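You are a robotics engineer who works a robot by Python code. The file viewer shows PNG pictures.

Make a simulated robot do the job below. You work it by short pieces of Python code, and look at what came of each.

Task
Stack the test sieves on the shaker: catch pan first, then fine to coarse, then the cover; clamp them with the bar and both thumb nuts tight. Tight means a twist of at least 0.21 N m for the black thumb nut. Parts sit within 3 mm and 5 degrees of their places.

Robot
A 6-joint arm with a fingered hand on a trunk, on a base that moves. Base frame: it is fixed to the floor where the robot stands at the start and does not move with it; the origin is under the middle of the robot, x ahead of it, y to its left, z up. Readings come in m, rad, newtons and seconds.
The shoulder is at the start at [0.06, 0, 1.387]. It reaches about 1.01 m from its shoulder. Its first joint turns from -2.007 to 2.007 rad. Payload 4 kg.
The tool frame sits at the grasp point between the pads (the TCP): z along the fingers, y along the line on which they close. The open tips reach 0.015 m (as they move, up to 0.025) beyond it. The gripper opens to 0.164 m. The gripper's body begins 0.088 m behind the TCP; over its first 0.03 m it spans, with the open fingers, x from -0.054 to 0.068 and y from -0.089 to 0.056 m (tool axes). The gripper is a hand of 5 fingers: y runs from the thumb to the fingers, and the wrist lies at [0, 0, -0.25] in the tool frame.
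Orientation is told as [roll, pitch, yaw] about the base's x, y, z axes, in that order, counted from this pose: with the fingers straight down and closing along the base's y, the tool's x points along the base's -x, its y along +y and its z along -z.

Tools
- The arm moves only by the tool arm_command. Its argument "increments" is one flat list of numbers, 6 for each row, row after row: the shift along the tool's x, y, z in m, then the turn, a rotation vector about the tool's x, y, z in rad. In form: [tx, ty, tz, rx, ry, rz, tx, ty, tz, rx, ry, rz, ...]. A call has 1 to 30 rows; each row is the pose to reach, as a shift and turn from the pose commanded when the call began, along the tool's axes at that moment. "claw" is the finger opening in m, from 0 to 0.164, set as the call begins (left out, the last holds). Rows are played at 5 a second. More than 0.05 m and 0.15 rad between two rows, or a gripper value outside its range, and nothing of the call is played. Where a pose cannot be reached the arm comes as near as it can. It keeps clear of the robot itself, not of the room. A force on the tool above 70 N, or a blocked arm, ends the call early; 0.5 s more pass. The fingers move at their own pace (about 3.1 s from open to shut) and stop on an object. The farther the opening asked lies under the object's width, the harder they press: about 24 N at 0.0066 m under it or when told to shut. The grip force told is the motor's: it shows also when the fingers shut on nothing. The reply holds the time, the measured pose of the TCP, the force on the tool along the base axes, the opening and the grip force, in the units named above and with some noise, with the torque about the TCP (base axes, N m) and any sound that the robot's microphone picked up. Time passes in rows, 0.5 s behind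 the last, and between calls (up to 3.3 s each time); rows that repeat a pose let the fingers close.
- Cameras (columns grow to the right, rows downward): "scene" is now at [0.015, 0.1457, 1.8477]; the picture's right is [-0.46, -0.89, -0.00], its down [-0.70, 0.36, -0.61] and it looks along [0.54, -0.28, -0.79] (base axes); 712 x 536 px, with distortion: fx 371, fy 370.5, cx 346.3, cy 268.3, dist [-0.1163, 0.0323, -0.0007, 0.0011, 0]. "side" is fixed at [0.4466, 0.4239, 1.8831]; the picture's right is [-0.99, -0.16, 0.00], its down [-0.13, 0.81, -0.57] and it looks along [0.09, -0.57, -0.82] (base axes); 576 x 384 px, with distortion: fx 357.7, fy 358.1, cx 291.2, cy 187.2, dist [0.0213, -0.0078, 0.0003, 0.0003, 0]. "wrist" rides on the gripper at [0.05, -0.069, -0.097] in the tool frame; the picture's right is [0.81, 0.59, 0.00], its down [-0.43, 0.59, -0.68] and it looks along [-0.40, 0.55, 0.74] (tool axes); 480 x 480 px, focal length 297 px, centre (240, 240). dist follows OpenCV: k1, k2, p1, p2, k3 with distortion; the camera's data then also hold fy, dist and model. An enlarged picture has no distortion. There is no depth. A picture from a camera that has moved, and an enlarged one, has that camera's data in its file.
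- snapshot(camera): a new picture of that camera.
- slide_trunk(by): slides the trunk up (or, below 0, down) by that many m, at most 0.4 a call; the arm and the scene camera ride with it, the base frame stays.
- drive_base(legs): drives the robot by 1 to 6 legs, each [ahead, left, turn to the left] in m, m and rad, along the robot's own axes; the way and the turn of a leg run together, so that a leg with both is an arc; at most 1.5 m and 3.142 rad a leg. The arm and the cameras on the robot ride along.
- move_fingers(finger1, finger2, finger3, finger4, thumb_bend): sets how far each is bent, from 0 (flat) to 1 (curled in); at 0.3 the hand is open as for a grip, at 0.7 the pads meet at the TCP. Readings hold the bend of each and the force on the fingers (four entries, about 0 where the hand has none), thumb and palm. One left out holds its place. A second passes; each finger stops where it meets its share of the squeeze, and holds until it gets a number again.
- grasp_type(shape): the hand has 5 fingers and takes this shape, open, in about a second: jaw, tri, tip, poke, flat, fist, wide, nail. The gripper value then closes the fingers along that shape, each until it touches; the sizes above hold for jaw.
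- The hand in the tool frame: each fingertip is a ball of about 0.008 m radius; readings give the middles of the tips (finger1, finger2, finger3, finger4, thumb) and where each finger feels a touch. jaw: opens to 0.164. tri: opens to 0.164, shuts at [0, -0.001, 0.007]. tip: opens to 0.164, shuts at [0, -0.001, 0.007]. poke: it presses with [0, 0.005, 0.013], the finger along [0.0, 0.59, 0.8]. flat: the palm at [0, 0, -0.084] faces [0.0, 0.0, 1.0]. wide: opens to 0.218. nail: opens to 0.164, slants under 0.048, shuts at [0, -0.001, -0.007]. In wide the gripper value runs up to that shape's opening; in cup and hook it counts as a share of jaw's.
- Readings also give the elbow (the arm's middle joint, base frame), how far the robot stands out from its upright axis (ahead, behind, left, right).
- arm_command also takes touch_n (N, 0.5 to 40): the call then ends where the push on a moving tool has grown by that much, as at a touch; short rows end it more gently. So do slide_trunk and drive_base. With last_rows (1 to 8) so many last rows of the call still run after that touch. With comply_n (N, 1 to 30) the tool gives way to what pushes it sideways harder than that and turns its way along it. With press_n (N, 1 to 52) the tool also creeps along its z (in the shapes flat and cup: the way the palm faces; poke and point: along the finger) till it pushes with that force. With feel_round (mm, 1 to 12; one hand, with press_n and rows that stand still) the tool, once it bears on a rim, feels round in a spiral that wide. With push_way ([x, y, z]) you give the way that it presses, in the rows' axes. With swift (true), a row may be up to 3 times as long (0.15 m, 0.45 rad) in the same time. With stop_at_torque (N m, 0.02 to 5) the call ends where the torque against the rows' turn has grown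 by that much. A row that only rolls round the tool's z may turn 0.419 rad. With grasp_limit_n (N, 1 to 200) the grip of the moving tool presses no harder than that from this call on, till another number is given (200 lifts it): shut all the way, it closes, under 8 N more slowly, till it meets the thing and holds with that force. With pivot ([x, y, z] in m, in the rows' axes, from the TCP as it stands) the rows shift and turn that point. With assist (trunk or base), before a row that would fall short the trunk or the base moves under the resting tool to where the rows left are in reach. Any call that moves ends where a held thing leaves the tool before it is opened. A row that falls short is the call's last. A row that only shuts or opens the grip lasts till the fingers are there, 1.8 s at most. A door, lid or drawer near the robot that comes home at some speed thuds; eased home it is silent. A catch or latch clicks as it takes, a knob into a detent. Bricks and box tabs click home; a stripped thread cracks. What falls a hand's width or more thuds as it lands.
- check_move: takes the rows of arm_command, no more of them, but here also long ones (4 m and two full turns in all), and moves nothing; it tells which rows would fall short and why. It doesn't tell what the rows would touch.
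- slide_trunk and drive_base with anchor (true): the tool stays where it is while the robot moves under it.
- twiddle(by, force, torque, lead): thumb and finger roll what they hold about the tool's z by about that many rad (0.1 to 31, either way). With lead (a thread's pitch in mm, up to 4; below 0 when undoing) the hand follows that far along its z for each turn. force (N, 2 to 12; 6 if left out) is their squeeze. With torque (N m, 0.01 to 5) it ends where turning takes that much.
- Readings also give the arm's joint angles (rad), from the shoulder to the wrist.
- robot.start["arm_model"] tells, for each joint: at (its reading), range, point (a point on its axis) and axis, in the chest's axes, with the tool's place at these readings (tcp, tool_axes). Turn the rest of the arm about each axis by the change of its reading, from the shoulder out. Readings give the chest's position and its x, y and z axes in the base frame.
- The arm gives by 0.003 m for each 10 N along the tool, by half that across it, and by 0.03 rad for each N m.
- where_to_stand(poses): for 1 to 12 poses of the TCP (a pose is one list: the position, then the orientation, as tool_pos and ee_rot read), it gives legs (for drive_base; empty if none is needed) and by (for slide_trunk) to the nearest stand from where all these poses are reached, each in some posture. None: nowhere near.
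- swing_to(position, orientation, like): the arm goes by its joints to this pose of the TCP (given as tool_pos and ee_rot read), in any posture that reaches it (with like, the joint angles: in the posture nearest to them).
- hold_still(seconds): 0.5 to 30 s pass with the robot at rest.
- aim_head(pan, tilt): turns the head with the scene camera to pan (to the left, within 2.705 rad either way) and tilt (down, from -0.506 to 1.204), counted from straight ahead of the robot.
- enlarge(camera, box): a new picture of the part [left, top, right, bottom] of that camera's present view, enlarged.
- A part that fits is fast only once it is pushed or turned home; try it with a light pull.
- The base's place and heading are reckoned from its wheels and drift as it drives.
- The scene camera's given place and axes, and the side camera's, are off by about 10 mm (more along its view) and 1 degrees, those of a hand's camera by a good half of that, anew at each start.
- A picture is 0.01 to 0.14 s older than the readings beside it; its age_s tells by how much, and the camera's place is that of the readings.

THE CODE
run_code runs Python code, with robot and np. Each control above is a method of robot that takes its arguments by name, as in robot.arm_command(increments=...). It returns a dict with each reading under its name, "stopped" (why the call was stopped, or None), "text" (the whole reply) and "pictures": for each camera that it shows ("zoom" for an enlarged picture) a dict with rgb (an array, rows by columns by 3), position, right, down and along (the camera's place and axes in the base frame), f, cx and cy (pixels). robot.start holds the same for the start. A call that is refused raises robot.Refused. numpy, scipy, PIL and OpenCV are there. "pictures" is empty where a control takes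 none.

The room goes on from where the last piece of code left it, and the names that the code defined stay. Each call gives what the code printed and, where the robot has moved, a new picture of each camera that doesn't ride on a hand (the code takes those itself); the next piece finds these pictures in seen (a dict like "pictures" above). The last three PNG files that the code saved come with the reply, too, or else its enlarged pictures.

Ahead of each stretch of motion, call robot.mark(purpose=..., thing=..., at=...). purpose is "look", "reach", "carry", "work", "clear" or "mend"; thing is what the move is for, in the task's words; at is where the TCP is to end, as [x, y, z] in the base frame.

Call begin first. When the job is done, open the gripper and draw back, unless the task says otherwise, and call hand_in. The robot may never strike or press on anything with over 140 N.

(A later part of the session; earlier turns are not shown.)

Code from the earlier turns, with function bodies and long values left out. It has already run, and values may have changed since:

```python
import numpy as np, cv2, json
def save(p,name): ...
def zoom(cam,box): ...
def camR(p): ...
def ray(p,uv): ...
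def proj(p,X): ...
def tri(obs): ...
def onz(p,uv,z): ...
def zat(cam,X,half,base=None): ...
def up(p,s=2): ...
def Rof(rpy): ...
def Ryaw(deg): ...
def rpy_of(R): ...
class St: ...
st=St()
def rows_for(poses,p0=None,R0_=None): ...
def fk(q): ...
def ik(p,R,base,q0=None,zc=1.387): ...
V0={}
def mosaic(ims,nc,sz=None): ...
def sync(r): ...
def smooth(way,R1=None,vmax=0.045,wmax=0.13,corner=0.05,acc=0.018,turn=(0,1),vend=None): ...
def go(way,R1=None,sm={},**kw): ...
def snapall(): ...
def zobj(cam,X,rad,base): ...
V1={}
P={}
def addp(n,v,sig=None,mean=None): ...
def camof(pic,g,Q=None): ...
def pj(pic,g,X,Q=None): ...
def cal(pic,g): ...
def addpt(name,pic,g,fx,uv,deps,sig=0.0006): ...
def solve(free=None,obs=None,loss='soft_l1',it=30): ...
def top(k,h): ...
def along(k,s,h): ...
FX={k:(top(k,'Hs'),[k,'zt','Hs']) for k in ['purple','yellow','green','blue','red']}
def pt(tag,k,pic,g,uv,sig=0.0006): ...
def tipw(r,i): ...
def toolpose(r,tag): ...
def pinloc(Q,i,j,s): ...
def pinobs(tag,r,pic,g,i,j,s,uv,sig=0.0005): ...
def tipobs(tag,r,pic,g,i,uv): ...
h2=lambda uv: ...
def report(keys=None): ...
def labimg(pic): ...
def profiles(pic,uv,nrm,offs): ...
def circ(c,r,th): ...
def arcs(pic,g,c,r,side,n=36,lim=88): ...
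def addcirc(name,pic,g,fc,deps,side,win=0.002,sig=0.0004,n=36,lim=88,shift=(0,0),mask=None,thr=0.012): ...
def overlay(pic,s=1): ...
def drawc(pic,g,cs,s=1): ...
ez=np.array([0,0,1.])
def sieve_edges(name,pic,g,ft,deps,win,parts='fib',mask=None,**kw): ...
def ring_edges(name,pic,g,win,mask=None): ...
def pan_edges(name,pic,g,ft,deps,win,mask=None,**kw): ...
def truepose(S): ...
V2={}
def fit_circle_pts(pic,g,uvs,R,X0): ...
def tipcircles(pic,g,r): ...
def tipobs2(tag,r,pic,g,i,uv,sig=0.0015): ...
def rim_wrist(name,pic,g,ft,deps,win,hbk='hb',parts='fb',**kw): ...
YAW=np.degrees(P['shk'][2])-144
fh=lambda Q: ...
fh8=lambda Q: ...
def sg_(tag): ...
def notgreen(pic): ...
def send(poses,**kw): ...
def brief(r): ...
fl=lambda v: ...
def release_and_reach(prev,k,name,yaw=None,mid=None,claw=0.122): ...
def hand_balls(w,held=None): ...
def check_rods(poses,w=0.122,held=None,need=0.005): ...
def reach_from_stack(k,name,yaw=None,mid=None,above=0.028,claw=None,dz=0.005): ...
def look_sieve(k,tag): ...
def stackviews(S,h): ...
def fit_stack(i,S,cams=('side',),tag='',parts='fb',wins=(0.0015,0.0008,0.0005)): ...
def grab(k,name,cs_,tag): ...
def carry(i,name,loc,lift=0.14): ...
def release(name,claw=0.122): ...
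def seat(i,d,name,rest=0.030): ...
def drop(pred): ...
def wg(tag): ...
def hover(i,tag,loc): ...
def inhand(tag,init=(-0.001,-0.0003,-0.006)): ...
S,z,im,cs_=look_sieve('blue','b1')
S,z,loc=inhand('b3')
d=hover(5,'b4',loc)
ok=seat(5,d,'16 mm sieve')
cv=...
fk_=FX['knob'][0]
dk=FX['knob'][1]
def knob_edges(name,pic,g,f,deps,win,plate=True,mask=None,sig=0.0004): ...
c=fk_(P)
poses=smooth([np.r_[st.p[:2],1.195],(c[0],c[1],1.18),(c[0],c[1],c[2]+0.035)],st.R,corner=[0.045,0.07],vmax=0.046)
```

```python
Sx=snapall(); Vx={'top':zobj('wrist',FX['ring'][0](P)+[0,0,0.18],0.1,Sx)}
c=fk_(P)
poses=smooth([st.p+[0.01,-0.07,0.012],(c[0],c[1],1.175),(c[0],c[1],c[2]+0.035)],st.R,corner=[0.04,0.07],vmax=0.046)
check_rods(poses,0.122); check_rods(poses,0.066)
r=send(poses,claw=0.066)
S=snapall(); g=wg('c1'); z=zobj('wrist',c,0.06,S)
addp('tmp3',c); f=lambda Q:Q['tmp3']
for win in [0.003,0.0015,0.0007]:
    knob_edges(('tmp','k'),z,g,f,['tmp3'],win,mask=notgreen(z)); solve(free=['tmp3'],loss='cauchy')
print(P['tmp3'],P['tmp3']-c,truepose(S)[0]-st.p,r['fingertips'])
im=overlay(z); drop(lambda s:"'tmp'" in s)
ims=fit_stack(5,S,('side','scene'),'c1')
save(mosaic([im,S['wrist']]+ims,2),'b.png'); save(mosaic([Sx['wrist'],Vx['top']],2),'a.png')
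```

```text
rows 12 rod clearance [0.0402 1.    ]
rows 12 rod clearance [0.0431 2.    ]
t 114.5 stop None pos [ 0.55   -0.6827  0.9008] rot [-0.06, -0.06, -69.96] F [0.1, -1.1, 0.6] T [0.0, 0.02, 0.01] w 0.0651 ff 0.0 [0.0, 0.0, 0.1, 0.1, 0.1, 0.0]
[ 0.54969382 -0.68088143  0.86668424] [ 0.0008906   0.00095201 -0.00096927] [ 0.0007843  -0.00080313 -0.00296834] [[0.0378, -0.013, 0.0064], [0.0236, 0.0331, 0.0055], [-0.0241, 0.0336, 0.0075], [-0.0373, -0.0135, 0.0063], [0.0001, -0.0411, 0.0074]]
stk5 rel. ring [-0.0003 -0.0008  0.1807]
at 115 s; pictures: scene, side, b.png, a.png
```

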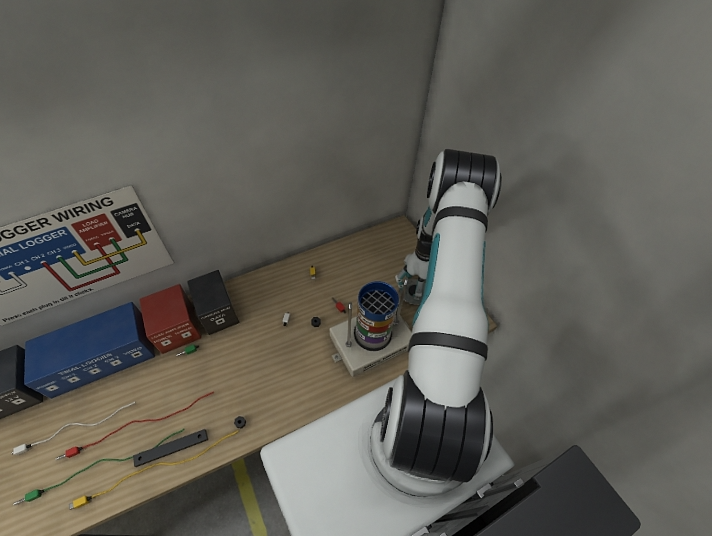

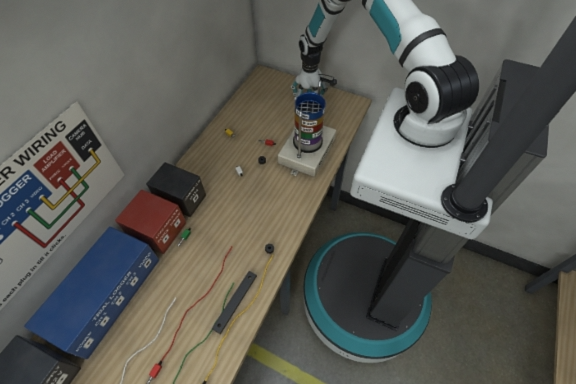

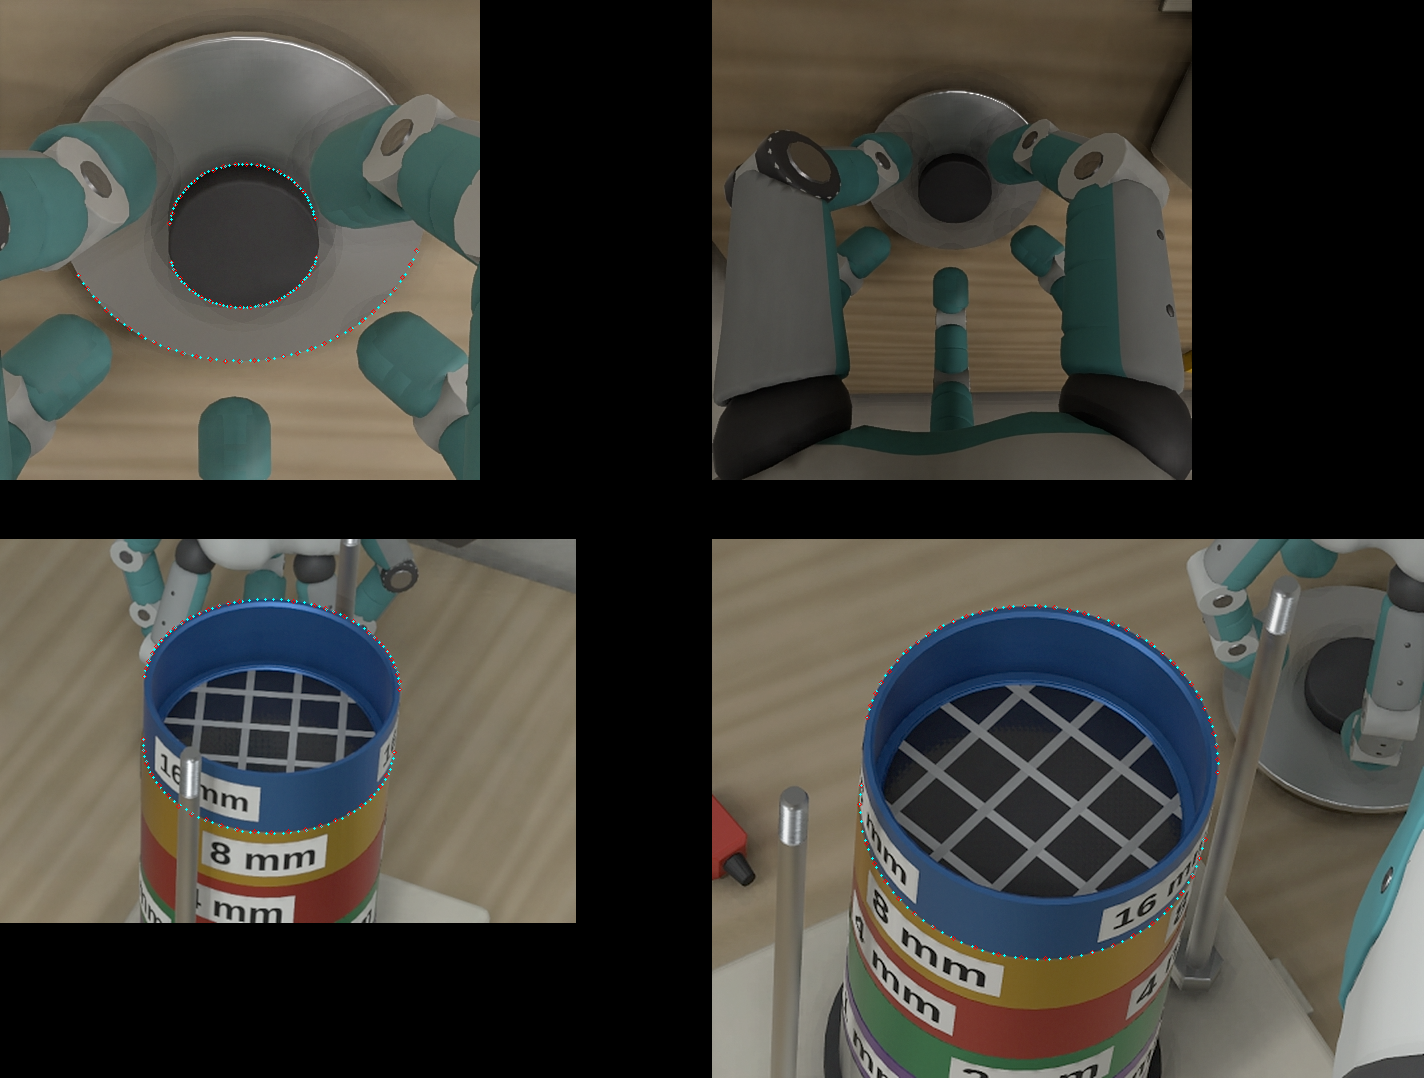

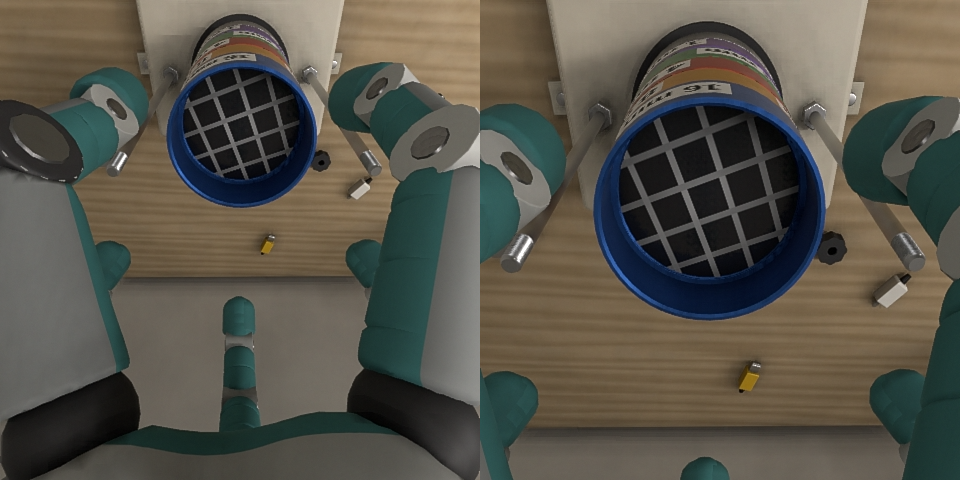

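```python
rel=P['tmp3']-truepose(S)[0]; print(rel)
p0=st.p.copy(); xy=np.r_[rel[:2],0]; D=-rel[2]+P['hk'][0]-0.015
r=send([(p0+xy*f+[0,0,-z],st.R) for f,z in [(0.6,0.008),(1,0.016),(1,D-0.004),(1,D-0.002),(1,D),(1,D+0.0015),(1,D+0.003)]],touch_n=2.5)
print(D,p0[2]-st.p[2],r.get('touch'))
def knobfit(tag,init,plate=True):
    S=snapall(); p,R=truepose(S); g=wg(tag); z=zobj('wrist',p-[0,0,0.01],0.06,S); n='held'+tag
    addp(n,p+R@np.array(init)); f=lambda Q:Q[n]
    for win in [0.002,0.001,0.0006]:
        knob_edges(('w'+tag,'k'),z,g,f,[n],win,mask=notgreen(z),plate=plate,sig=0.0003); solve(free=[n],loss='cauchy',it=5)
    loc=R.T@(P[n]-p); print('knob top in tool frame',loc.round(4)); return S,z,loc
S,z,loc=knobfit('c2',(0,0,0.006)); im=overlay(z)
assert np.linalg.norm(loc[:2])<0.004
r=send([(st.p,st.R)],claw=0.028,grasp_limit_n=12); print(r.get('touch'),r['fingertips'])
S,z,loc=knobfit('c3',loc)
save(mosaic([im,overlay(z)],2),'a.png')
```

```text
[ 0.0001063   0.00175513 -0.03300093]
t 116.6 stop stopped in row 6: the force on the tool changed by as much as was asked; the commanded pose now lies on the row's line, as far along as the tool got pos [ 0.5503 -0.6798  0.8761] rot [0.0, -0.06, -69.84] F [0.6, 0.2, -0.2] T [-0.03, -0.04, -0.01] w 0.0653 ff 0.1 [0.0, 0.1, 0.4, 0.0, 0.1, 0.0]
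0.02662948048142108 0.025853506350732136 [None, None, [-0.0225, 0.033, 0.0159], None, None]
knob top in tool frame [-0.0005 -0.0009  0.0092]
t 117.5 stop None pos [ 0.5506 -0.6809  0.8781] rot [-0.17, 0.0, -69.96] F [-0.6, -0.7, 2.7] T [-0.02, 0.01, 0.0] w 0.0331 ff 6.0 [2.2, 1.4, 1.2, 2.2, 0.7, 0.1]
   | mean force: [-0.03, 0.04, 1.28]
[[0.0189, -0.0066, 0.0103], [0.0129, 0.0158, 0.0092], [-0.0109, 0.0172, 0.0095], [-0.0202, -0.0067, 0.0106], [-0.0005, -0.0196, 0.0078]] [[0.0247, -0.0078, 0.0068], [0.015, 0.0209, 0.0064], [-0.0147, 0.0209, 0.0071], [-0.0237, -0.0075, 0.0071], [-0.0002, -0.0258, 0.0073]]
knob top in tool frame [-0.0014  0.0008  0.0095]
at 118 s; pictures: scene, side, a.png
```

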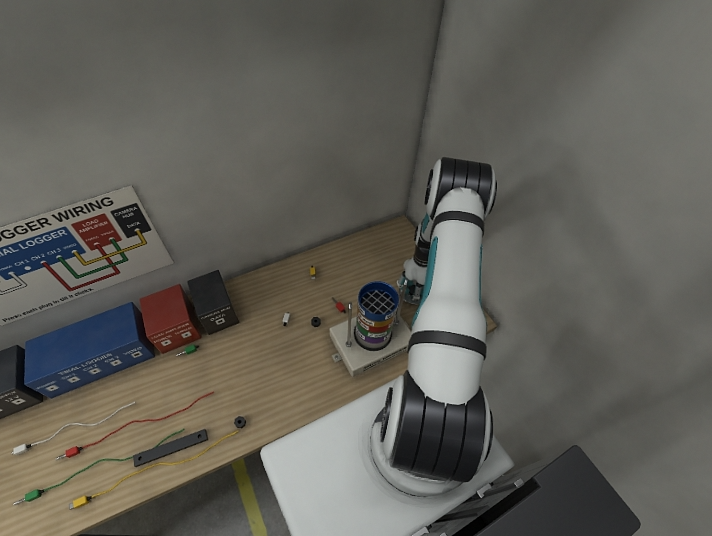

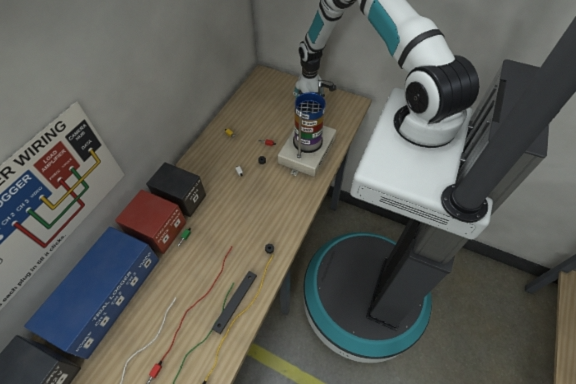

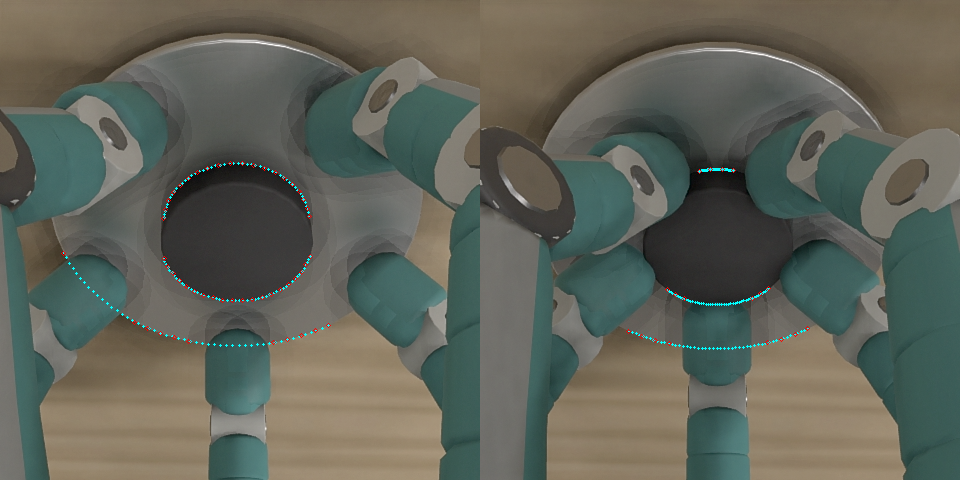

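```python
p0=st.p.copy()
r=send([(p0+[0,0,-z],st.R) for z in (0.0012,0.0024,0.0033,0.0033,0.0033)],claw=0.024,grasp_limit_n=12); print(r.get('touch'),r['fingertips'])
S,z,loc=knobfit('c4',loc-[0,0,0.002])
save(overlay(z,2),'a.png')
```

```text
t 118.7 stop None pos [ 0.5494 -0.6814  0.875 ] rot [-0.29, 0.0, -69.96] F [-0.1, 2.4, 4.9] T [-0.03, 0.07, 0.01] w 0.0348 ff 11.3 [10.6, 12.0, 11.5, 9.9, 15.2, 0.0]
   | mean force: [-0.66, 1.23, 4.76]
[[0.018, -0.0066, 0.006], [0.0123, 0.0158, 0.0072], [-0.0113, 0.0157, 0.007], [-0.0176, -0.0057, 0.0059], [0.0002, -0.02, 0.0078]] [[0.0231, -0.0086, 0.006], [0.0147, 0.0198, 0.0066], [-0.0136, 0.0201, 0.0058], [-0.0232, -0.007, 0.0059], [0.0002, -0.024, 0.0067]]
knob top in tool frame [-0.0016  0.0007  0.0086]
at 119 s; pictures: scene, side, a.png
```

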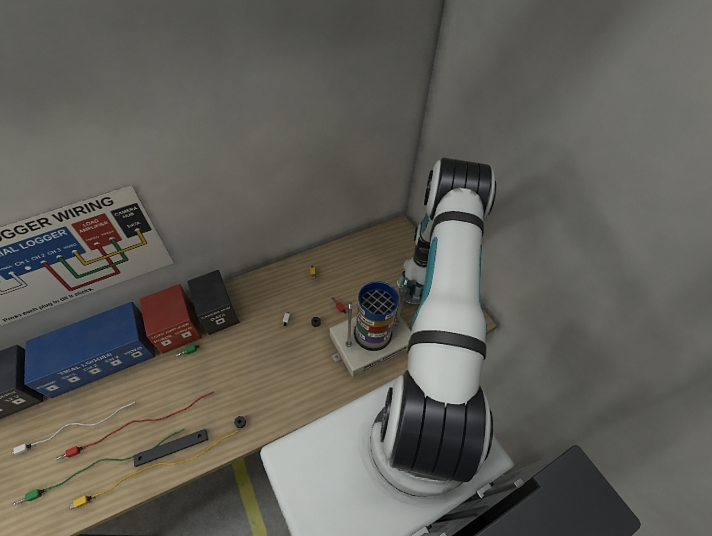

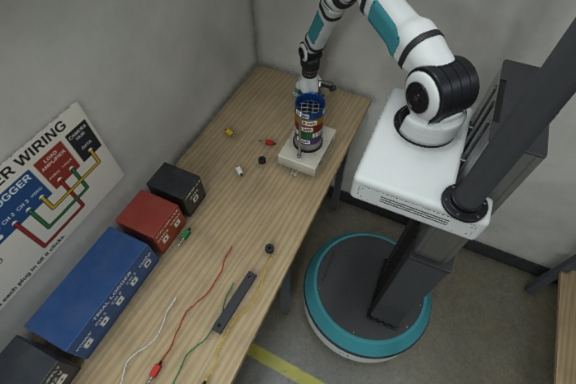

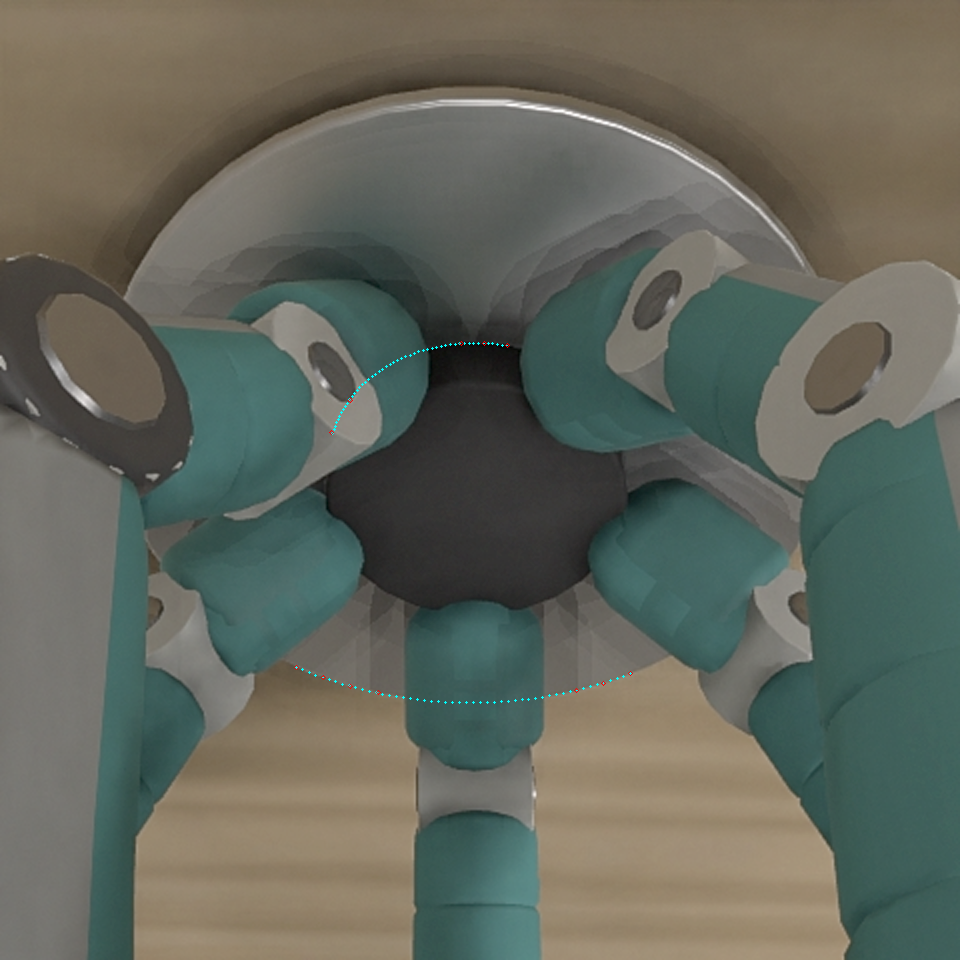

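```python
ARM=np.array([-0.001,0.0007,0.0])
base=P['stk5']; Rg=Ryaw(YAW); tgt=base+[0,0,0.025]-Rg@loc-ARM; print(tgt)
robot.mark(purpose='carry',thing='cover',at=fl(tgt-[0,0,0.013]))
poses=smooth([np.r_[st.p[:2],1.195],np.r_[tgt[:2],1.205],tgt],Rg,corner=[0.08,0.045],vmax=0.04,acc=0.009,vend=1.0)
check_rods(poses,0.04,'sieve')
r=send(poses); print(r.get('touch'))
S,z,loc=knobfit('c5',loc)
p=truepose(S)[0]; ps=zobj('scene',p-[0,0,.03],0.08,S); pd=zobj('side',p-[0,0,.03],0.075,S)
save(mosaic([ps,pd,overlay(z),S['wrist']],2),'a.png')
```

```text
[ 0.51969126 -0.45502689  1.12247445]
rows 19 rod clearance [ 0.0228 17.    ]
t 123.4 stop None pos [ 0.5188 -0.4529  1.1225] rot [-0.17, 0.0, -69.96] F [-0.6, 0.1, -0.5] T [-0.04, -0.02, 0.02] w 0.035 ff 12.1 [9.8, 10.7, 10.7, 9.7, 11.3, 0.0]
[[0.0179, -0.0056, 0.0059], [0.0116, 0.0146, 0.0062], [-0.0108, 0.0164, 0.0058], [-0.0178, -0.0047, 0.0056], [-0.0004, -0.0193, 0.0066]]
knob top in tool frame [-0.0015  0.0005  0.0082]
at 123 s; pictures: scene, side, a.png
```

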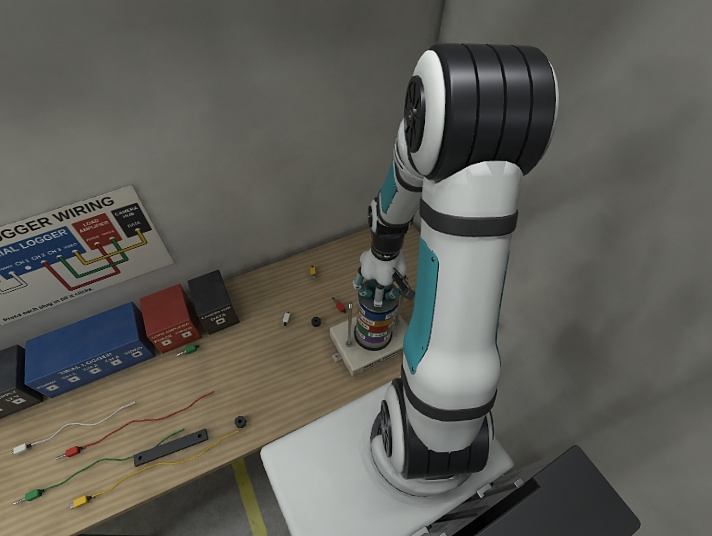

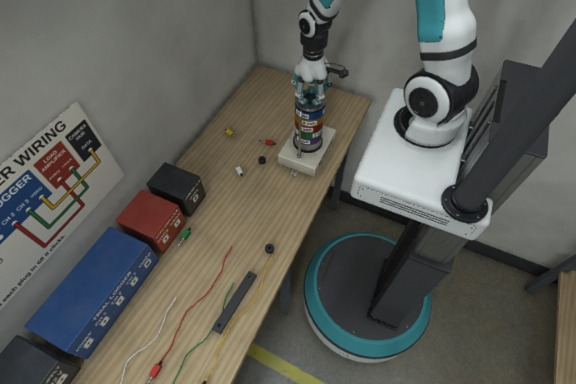

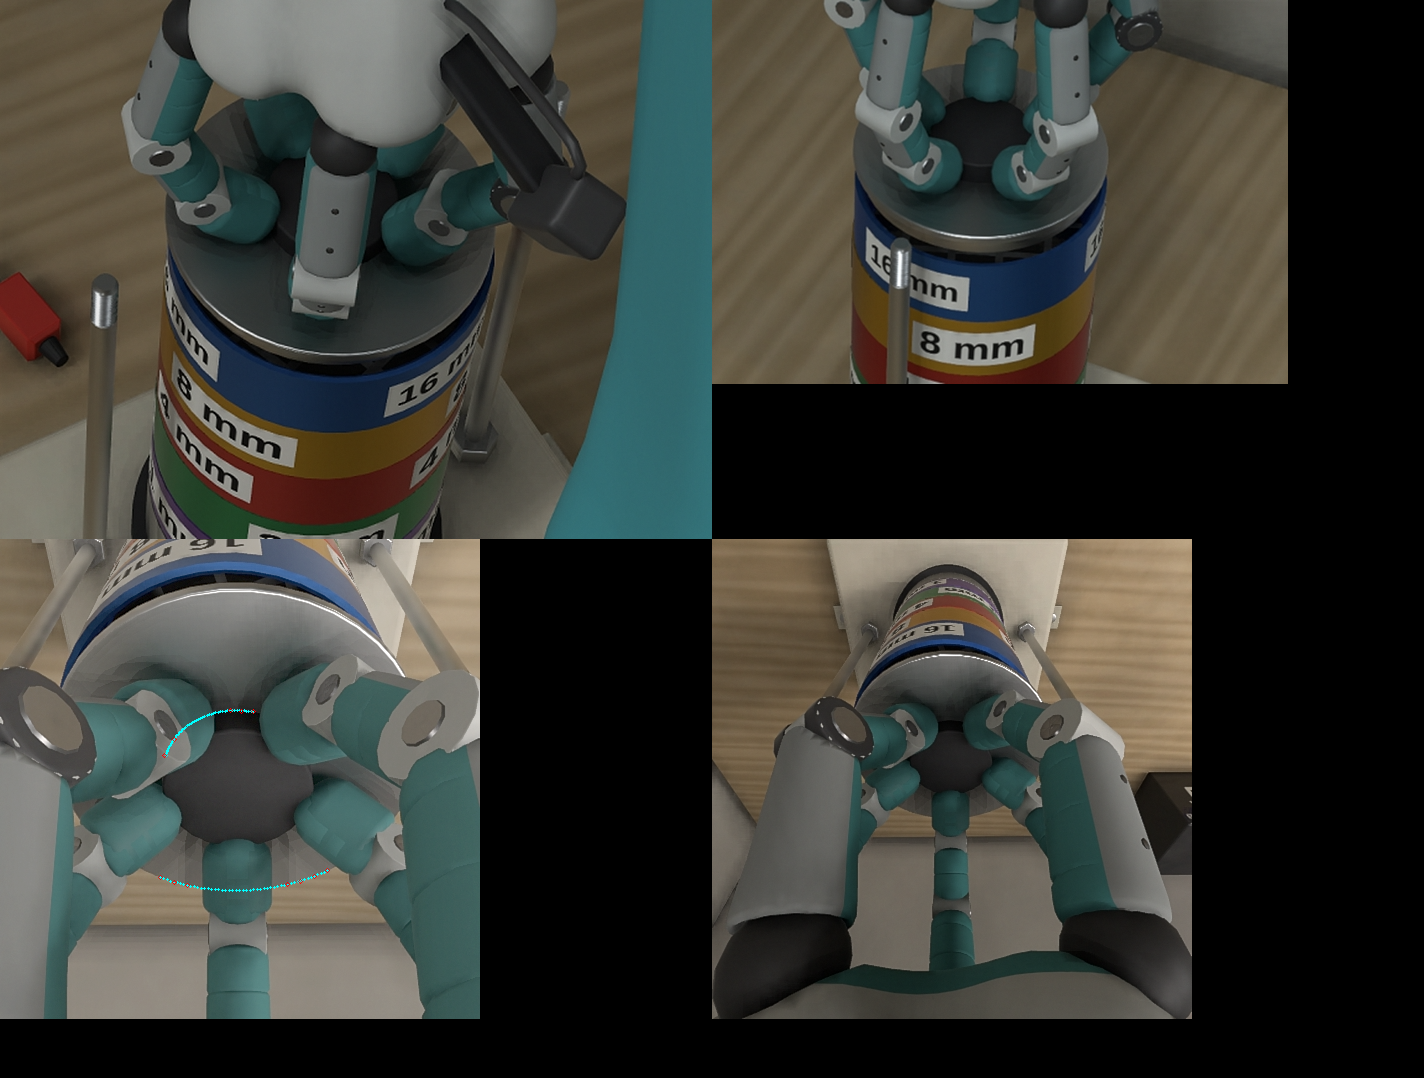

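```python
addp('tp',0.0035,0.001); n='heldc5'; f=lambda Q:Q[n]; g=wg('c5'); gs=sg_('c5'); b='stk5'; fb=lambda Q:Q[b]
pw=zobj('wrist',p-[0,0,0.03],0.08,S); mw,ms,md=notgreen(pw),notgreen(ps),notgreen(pd)
low=lambda ff:(lambda Q:(ff(Q)-ez*Q['hb'],Q['Ro'][0]))
pb=lambda Q:(f(Q)-ez*(Q['hk']+Q['tp']),Q['Ro'][0]); pf=lambda Q:(f(Q)-ez*(Q['hk']+0.0005),Q['Ro'][0])
# plate thickness from the views on the table
for win in [0.0012,0.0007]:
    for pp,gg,t in cv[:3]: addcirc(((t,'cover'),'pb'),pp,gg,lambda Q:(fk_(Q)-ez*(Q['hk']+Q['tp']),Q['Ro'][0]),dk+['hk','tp','Ro'],'near',win,n=24,lim=60)
    solve(free=['tp'],loss='cauchy')
print('tp',P['tp'])
P[n][:]=st.p+ARM+truepose(S)[1]@loc
for it,win in enumerate([0.0015,0.001,0.0007,0.0005]):
    addcirc((('sc5','c'),'b'),ps,gs,pb,[n,'Ro','hk','tp'],'near',win,n=30,lim=80,mask=ms)
    addcirc((('dc5','c'),'b'),pd,'c_side',pb,[n,'Ro','hk','tp'],'near',win,n=30,lim=80,mask=md)
    addcirc((('dc5','c'),'f'),pd,'c_side',pf,[n,'Ro','hk'],'far',win,n=30,lim=88,mask=md)
    addcirc((('sc5',b),'b'),ps,gs,low(fb),[b,'Ro','hb'],'near',min(win,.001),n=30,lim=75,mask=ms)
    if it:
        addcirc((('wc5',b),'b'),pw,g,low(fb),[b,'Ro','hb'],'near',win,n=24,lim=45,sig=0.0003,mask=mw)
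        addcirc((('wc5','c'),'b'),pw,g,pb,[n,'Ro','hk','tp'],'near',win,n=24,lim=45,sig=0.0003,mask=mw)
    s=solve(free=[n,g[0],gs[0],b],loss='cauchy',it=8)
d=P[n]-P[b]; print('offset',d.round(4),s[n].round(4),'ew',P[g[0]].round(4),'base-ring',(P[b]-FX['ring'][0](P)).round(4))
save(mosaic([overlay(v) for v in [ps,pd,pw,cv[0][0]]],2),'a.png')
```

```text
tp [0.00303978]
offset [ 0.0004 -0.0001  0.026 ] [0.0001 0.0002 0.0003] ew [-0.002   0.0005 -0.0012  0.0005 -0.0004 -0.0001] base-ring [-0.0003 -0.0008  0.1807]
at 123 s; pictures: a.png
```

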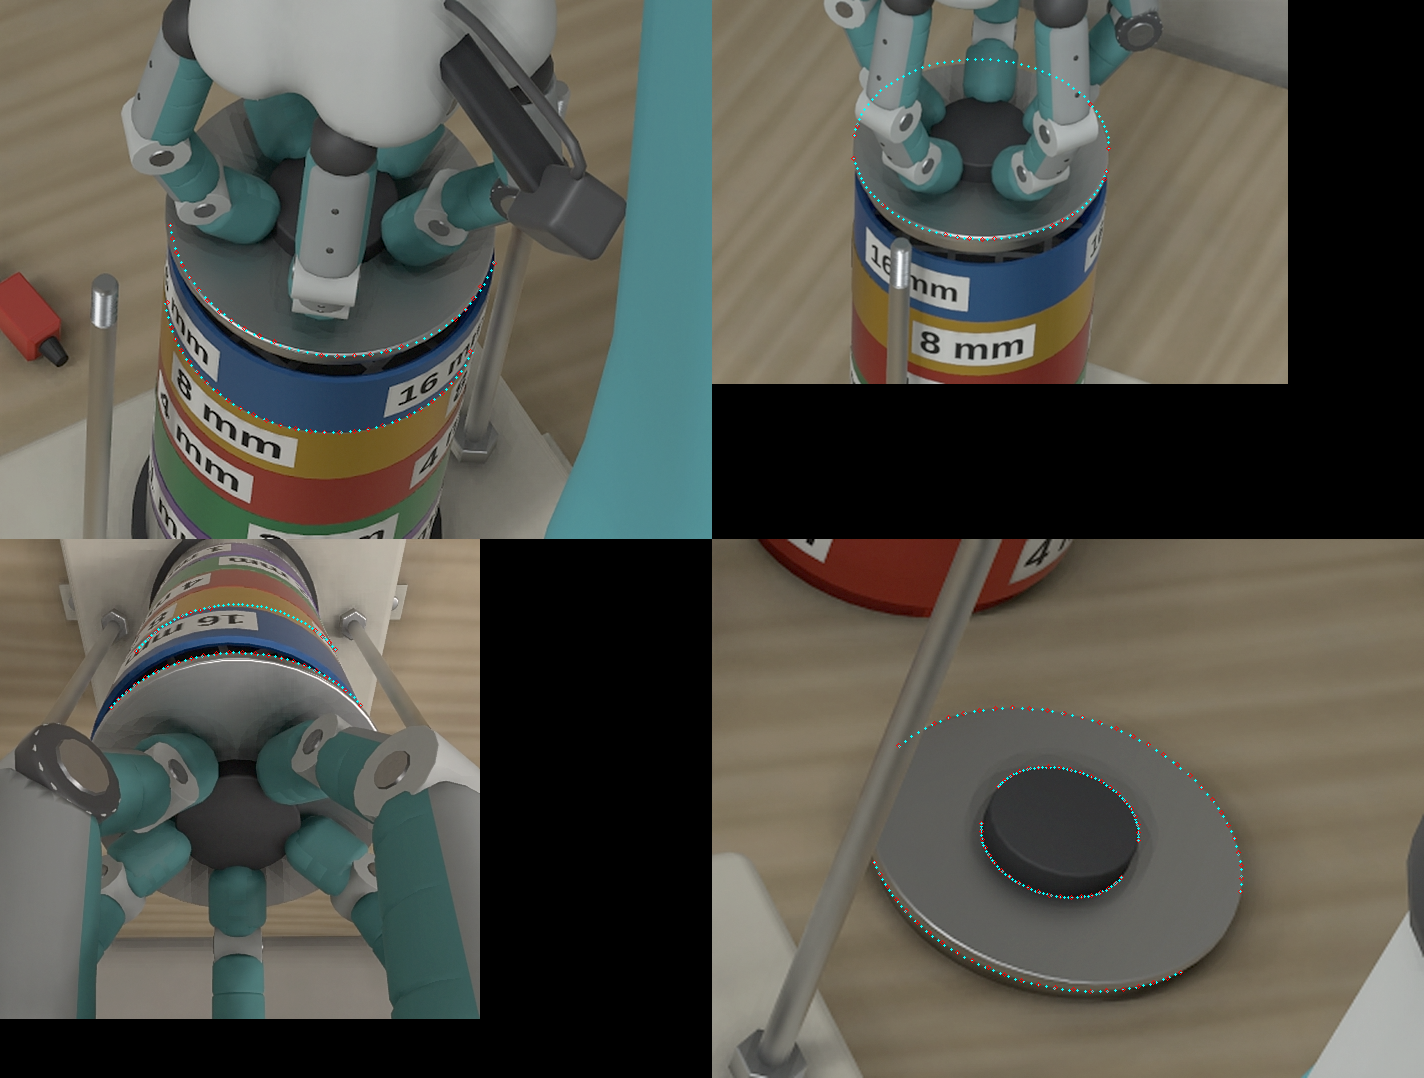

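```python
drop(lambda s:"'pb'" in s); addp('tp',0.005,0.001); P[n][2]-=0.002; P[g[0]][:]=0
drop(lambda s:"'wc5'" in s and "'k'" not in s)
for it,win in enumerate([0.0009,0.0009,0.0007,0.0005]):
    addcirc((('sc5','c'),'b'),ps,gs,pb,[n,'Ro','hk','tp'],'near',win,n=30,lim=70,mask=ms)
    addcirc((('dc5','c'),'b'),pd,'c_side',pb,[n,'Ro','hk','tp'],'near',win,n=30,lim=70,mask=md)
    addcirc((('dc5','c'),'f'),pd,'c_side',pf,[n,'Ro','hk'],'far',win,n=40,lim=88,mask=md,thr=0.008)
    if it:
        addcirc((('wc5',b),'b'),pw,g,low(fb),[b,'Ro','hb'],'near',win*1.5,n=24,lim=45,sig=0.0003,mask=mw)
        addcirc((('wc5','c'),'b'),pw,g,pb,[n,'Ro','hk','tp'],'near',win,n=24,lim=45,sig=0.0003,mask=mw)
    s=solve(free=[n,g[0],gs[0],b,'tp'],loss='cauchy',it=8)
d=P[n]-P[b]; print('offset',d.round(4),s[n].round(4),'tp',P['tp'],'ew',P[g[0]].round(4))
save(mosaic([overlay(v) for v in [ps,pd,pw]],2),'a.png'); robot.snapshot(camera='side');
```

```text
offset [0.0007 0.0014 0.0249] [0.0001 0.0002 0.0002] tp [0.00428306] ew [-0.0005 -0.0005 -0.0011  0.0001 -0.0001 -0.0001]
at 123 s; pictures: a.png
```

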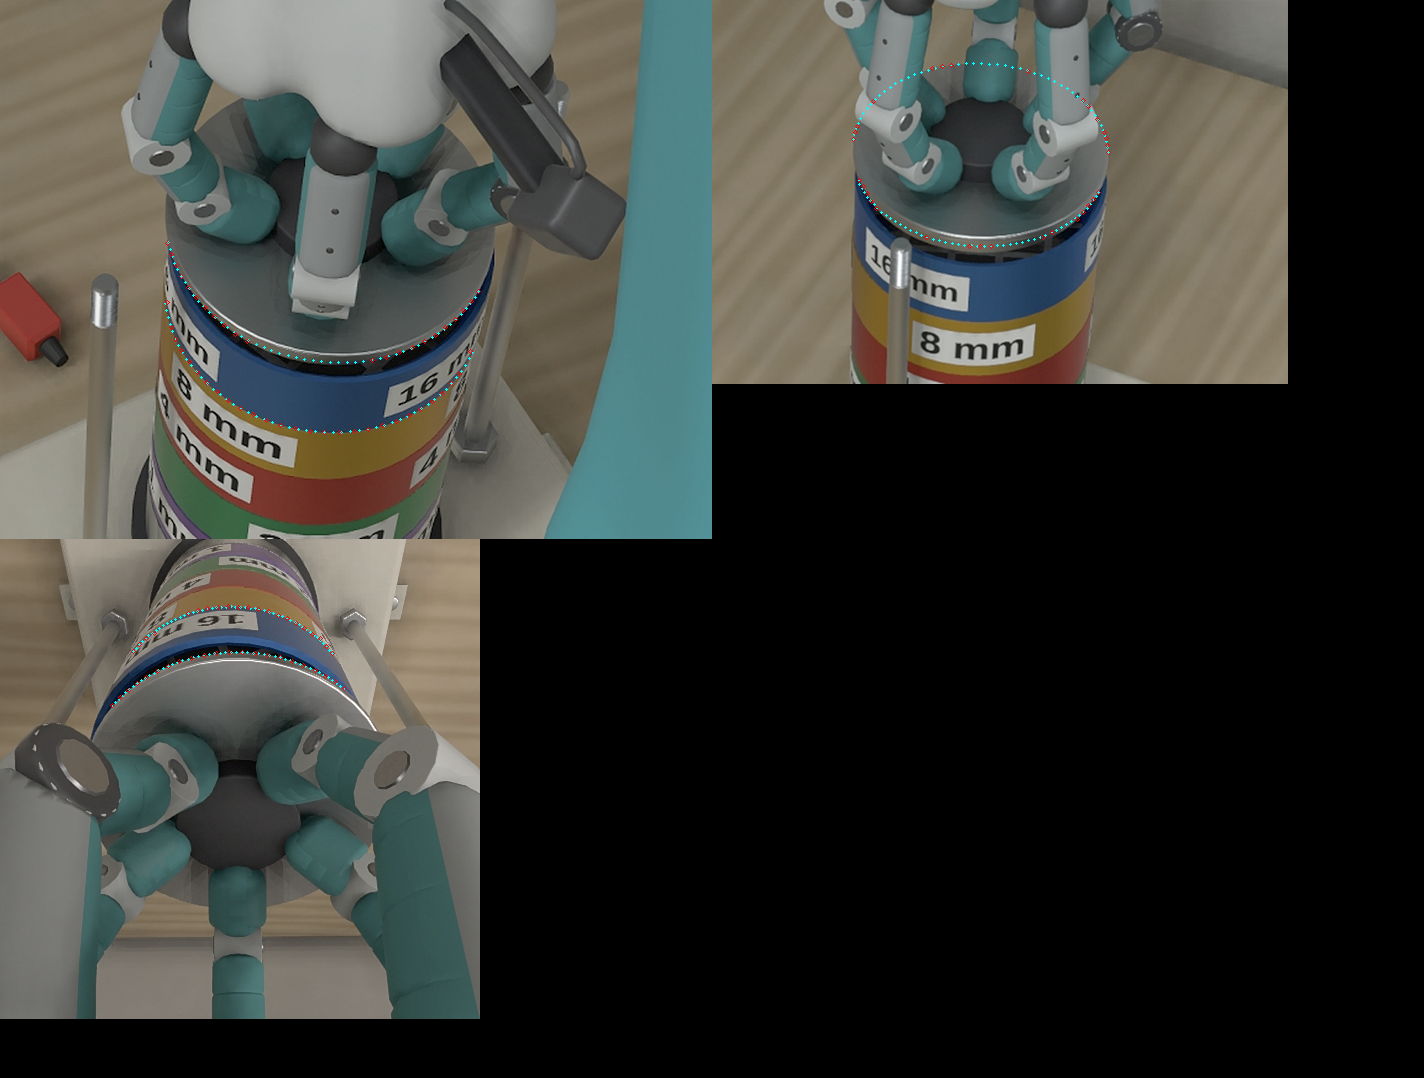

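```python
ok=seat(6,d,'cover',rest=float(P['hk'][0]+P['tp'][0])); print(ok)
S=snapall(); p=truepose(S)[0]
save(mosaic([zobj('scene',p-[0,0,.03],0.08,S),zobj('side',p-[0,0,.03],0.075,S),zobj('wrist',p-[0,0,0.03],0.08,S)],2),'a.png')
Vb={'scene':zobj('scene',np.r_[P['bar'][:2],0.855],0.1,S),'side':zobj('side',np.r_[P['bar'][:2],0.855],0.1,S)}
for k in ['holeL','holeR']:
    for cam in ['scene','side']: Vb[cam,k]=zobj(cam,FX[k][0](P),0.03,S)
save(mosaic([Vb[cam,k] for cam in ['scene','side'] for k in ['holeL','holeR']],2),'b.png')
```

```text
t 125.5 stop stopped in row 8: the force on the tool changed by as much as was asked; the commanded pose now lies on the row's line, as far along as the tool got pos [ 0.5182 -0.4553  1.1075] rot [-0.29, 0.0, -69.96] F [0.7, 0.5, 0.8] T [-0.01, 0.0, -0.02] w 0.0351 ff 11.8 [9.8, 11.0, 10.6, 9.9, 12.2, 0.1]
sank 0.0133 of 0.012 xy [-0.0011 -0.0024] asked [-0.0004 -0.0006]
True
at 126 s; pictures: scene, side, a.png, b.png
```

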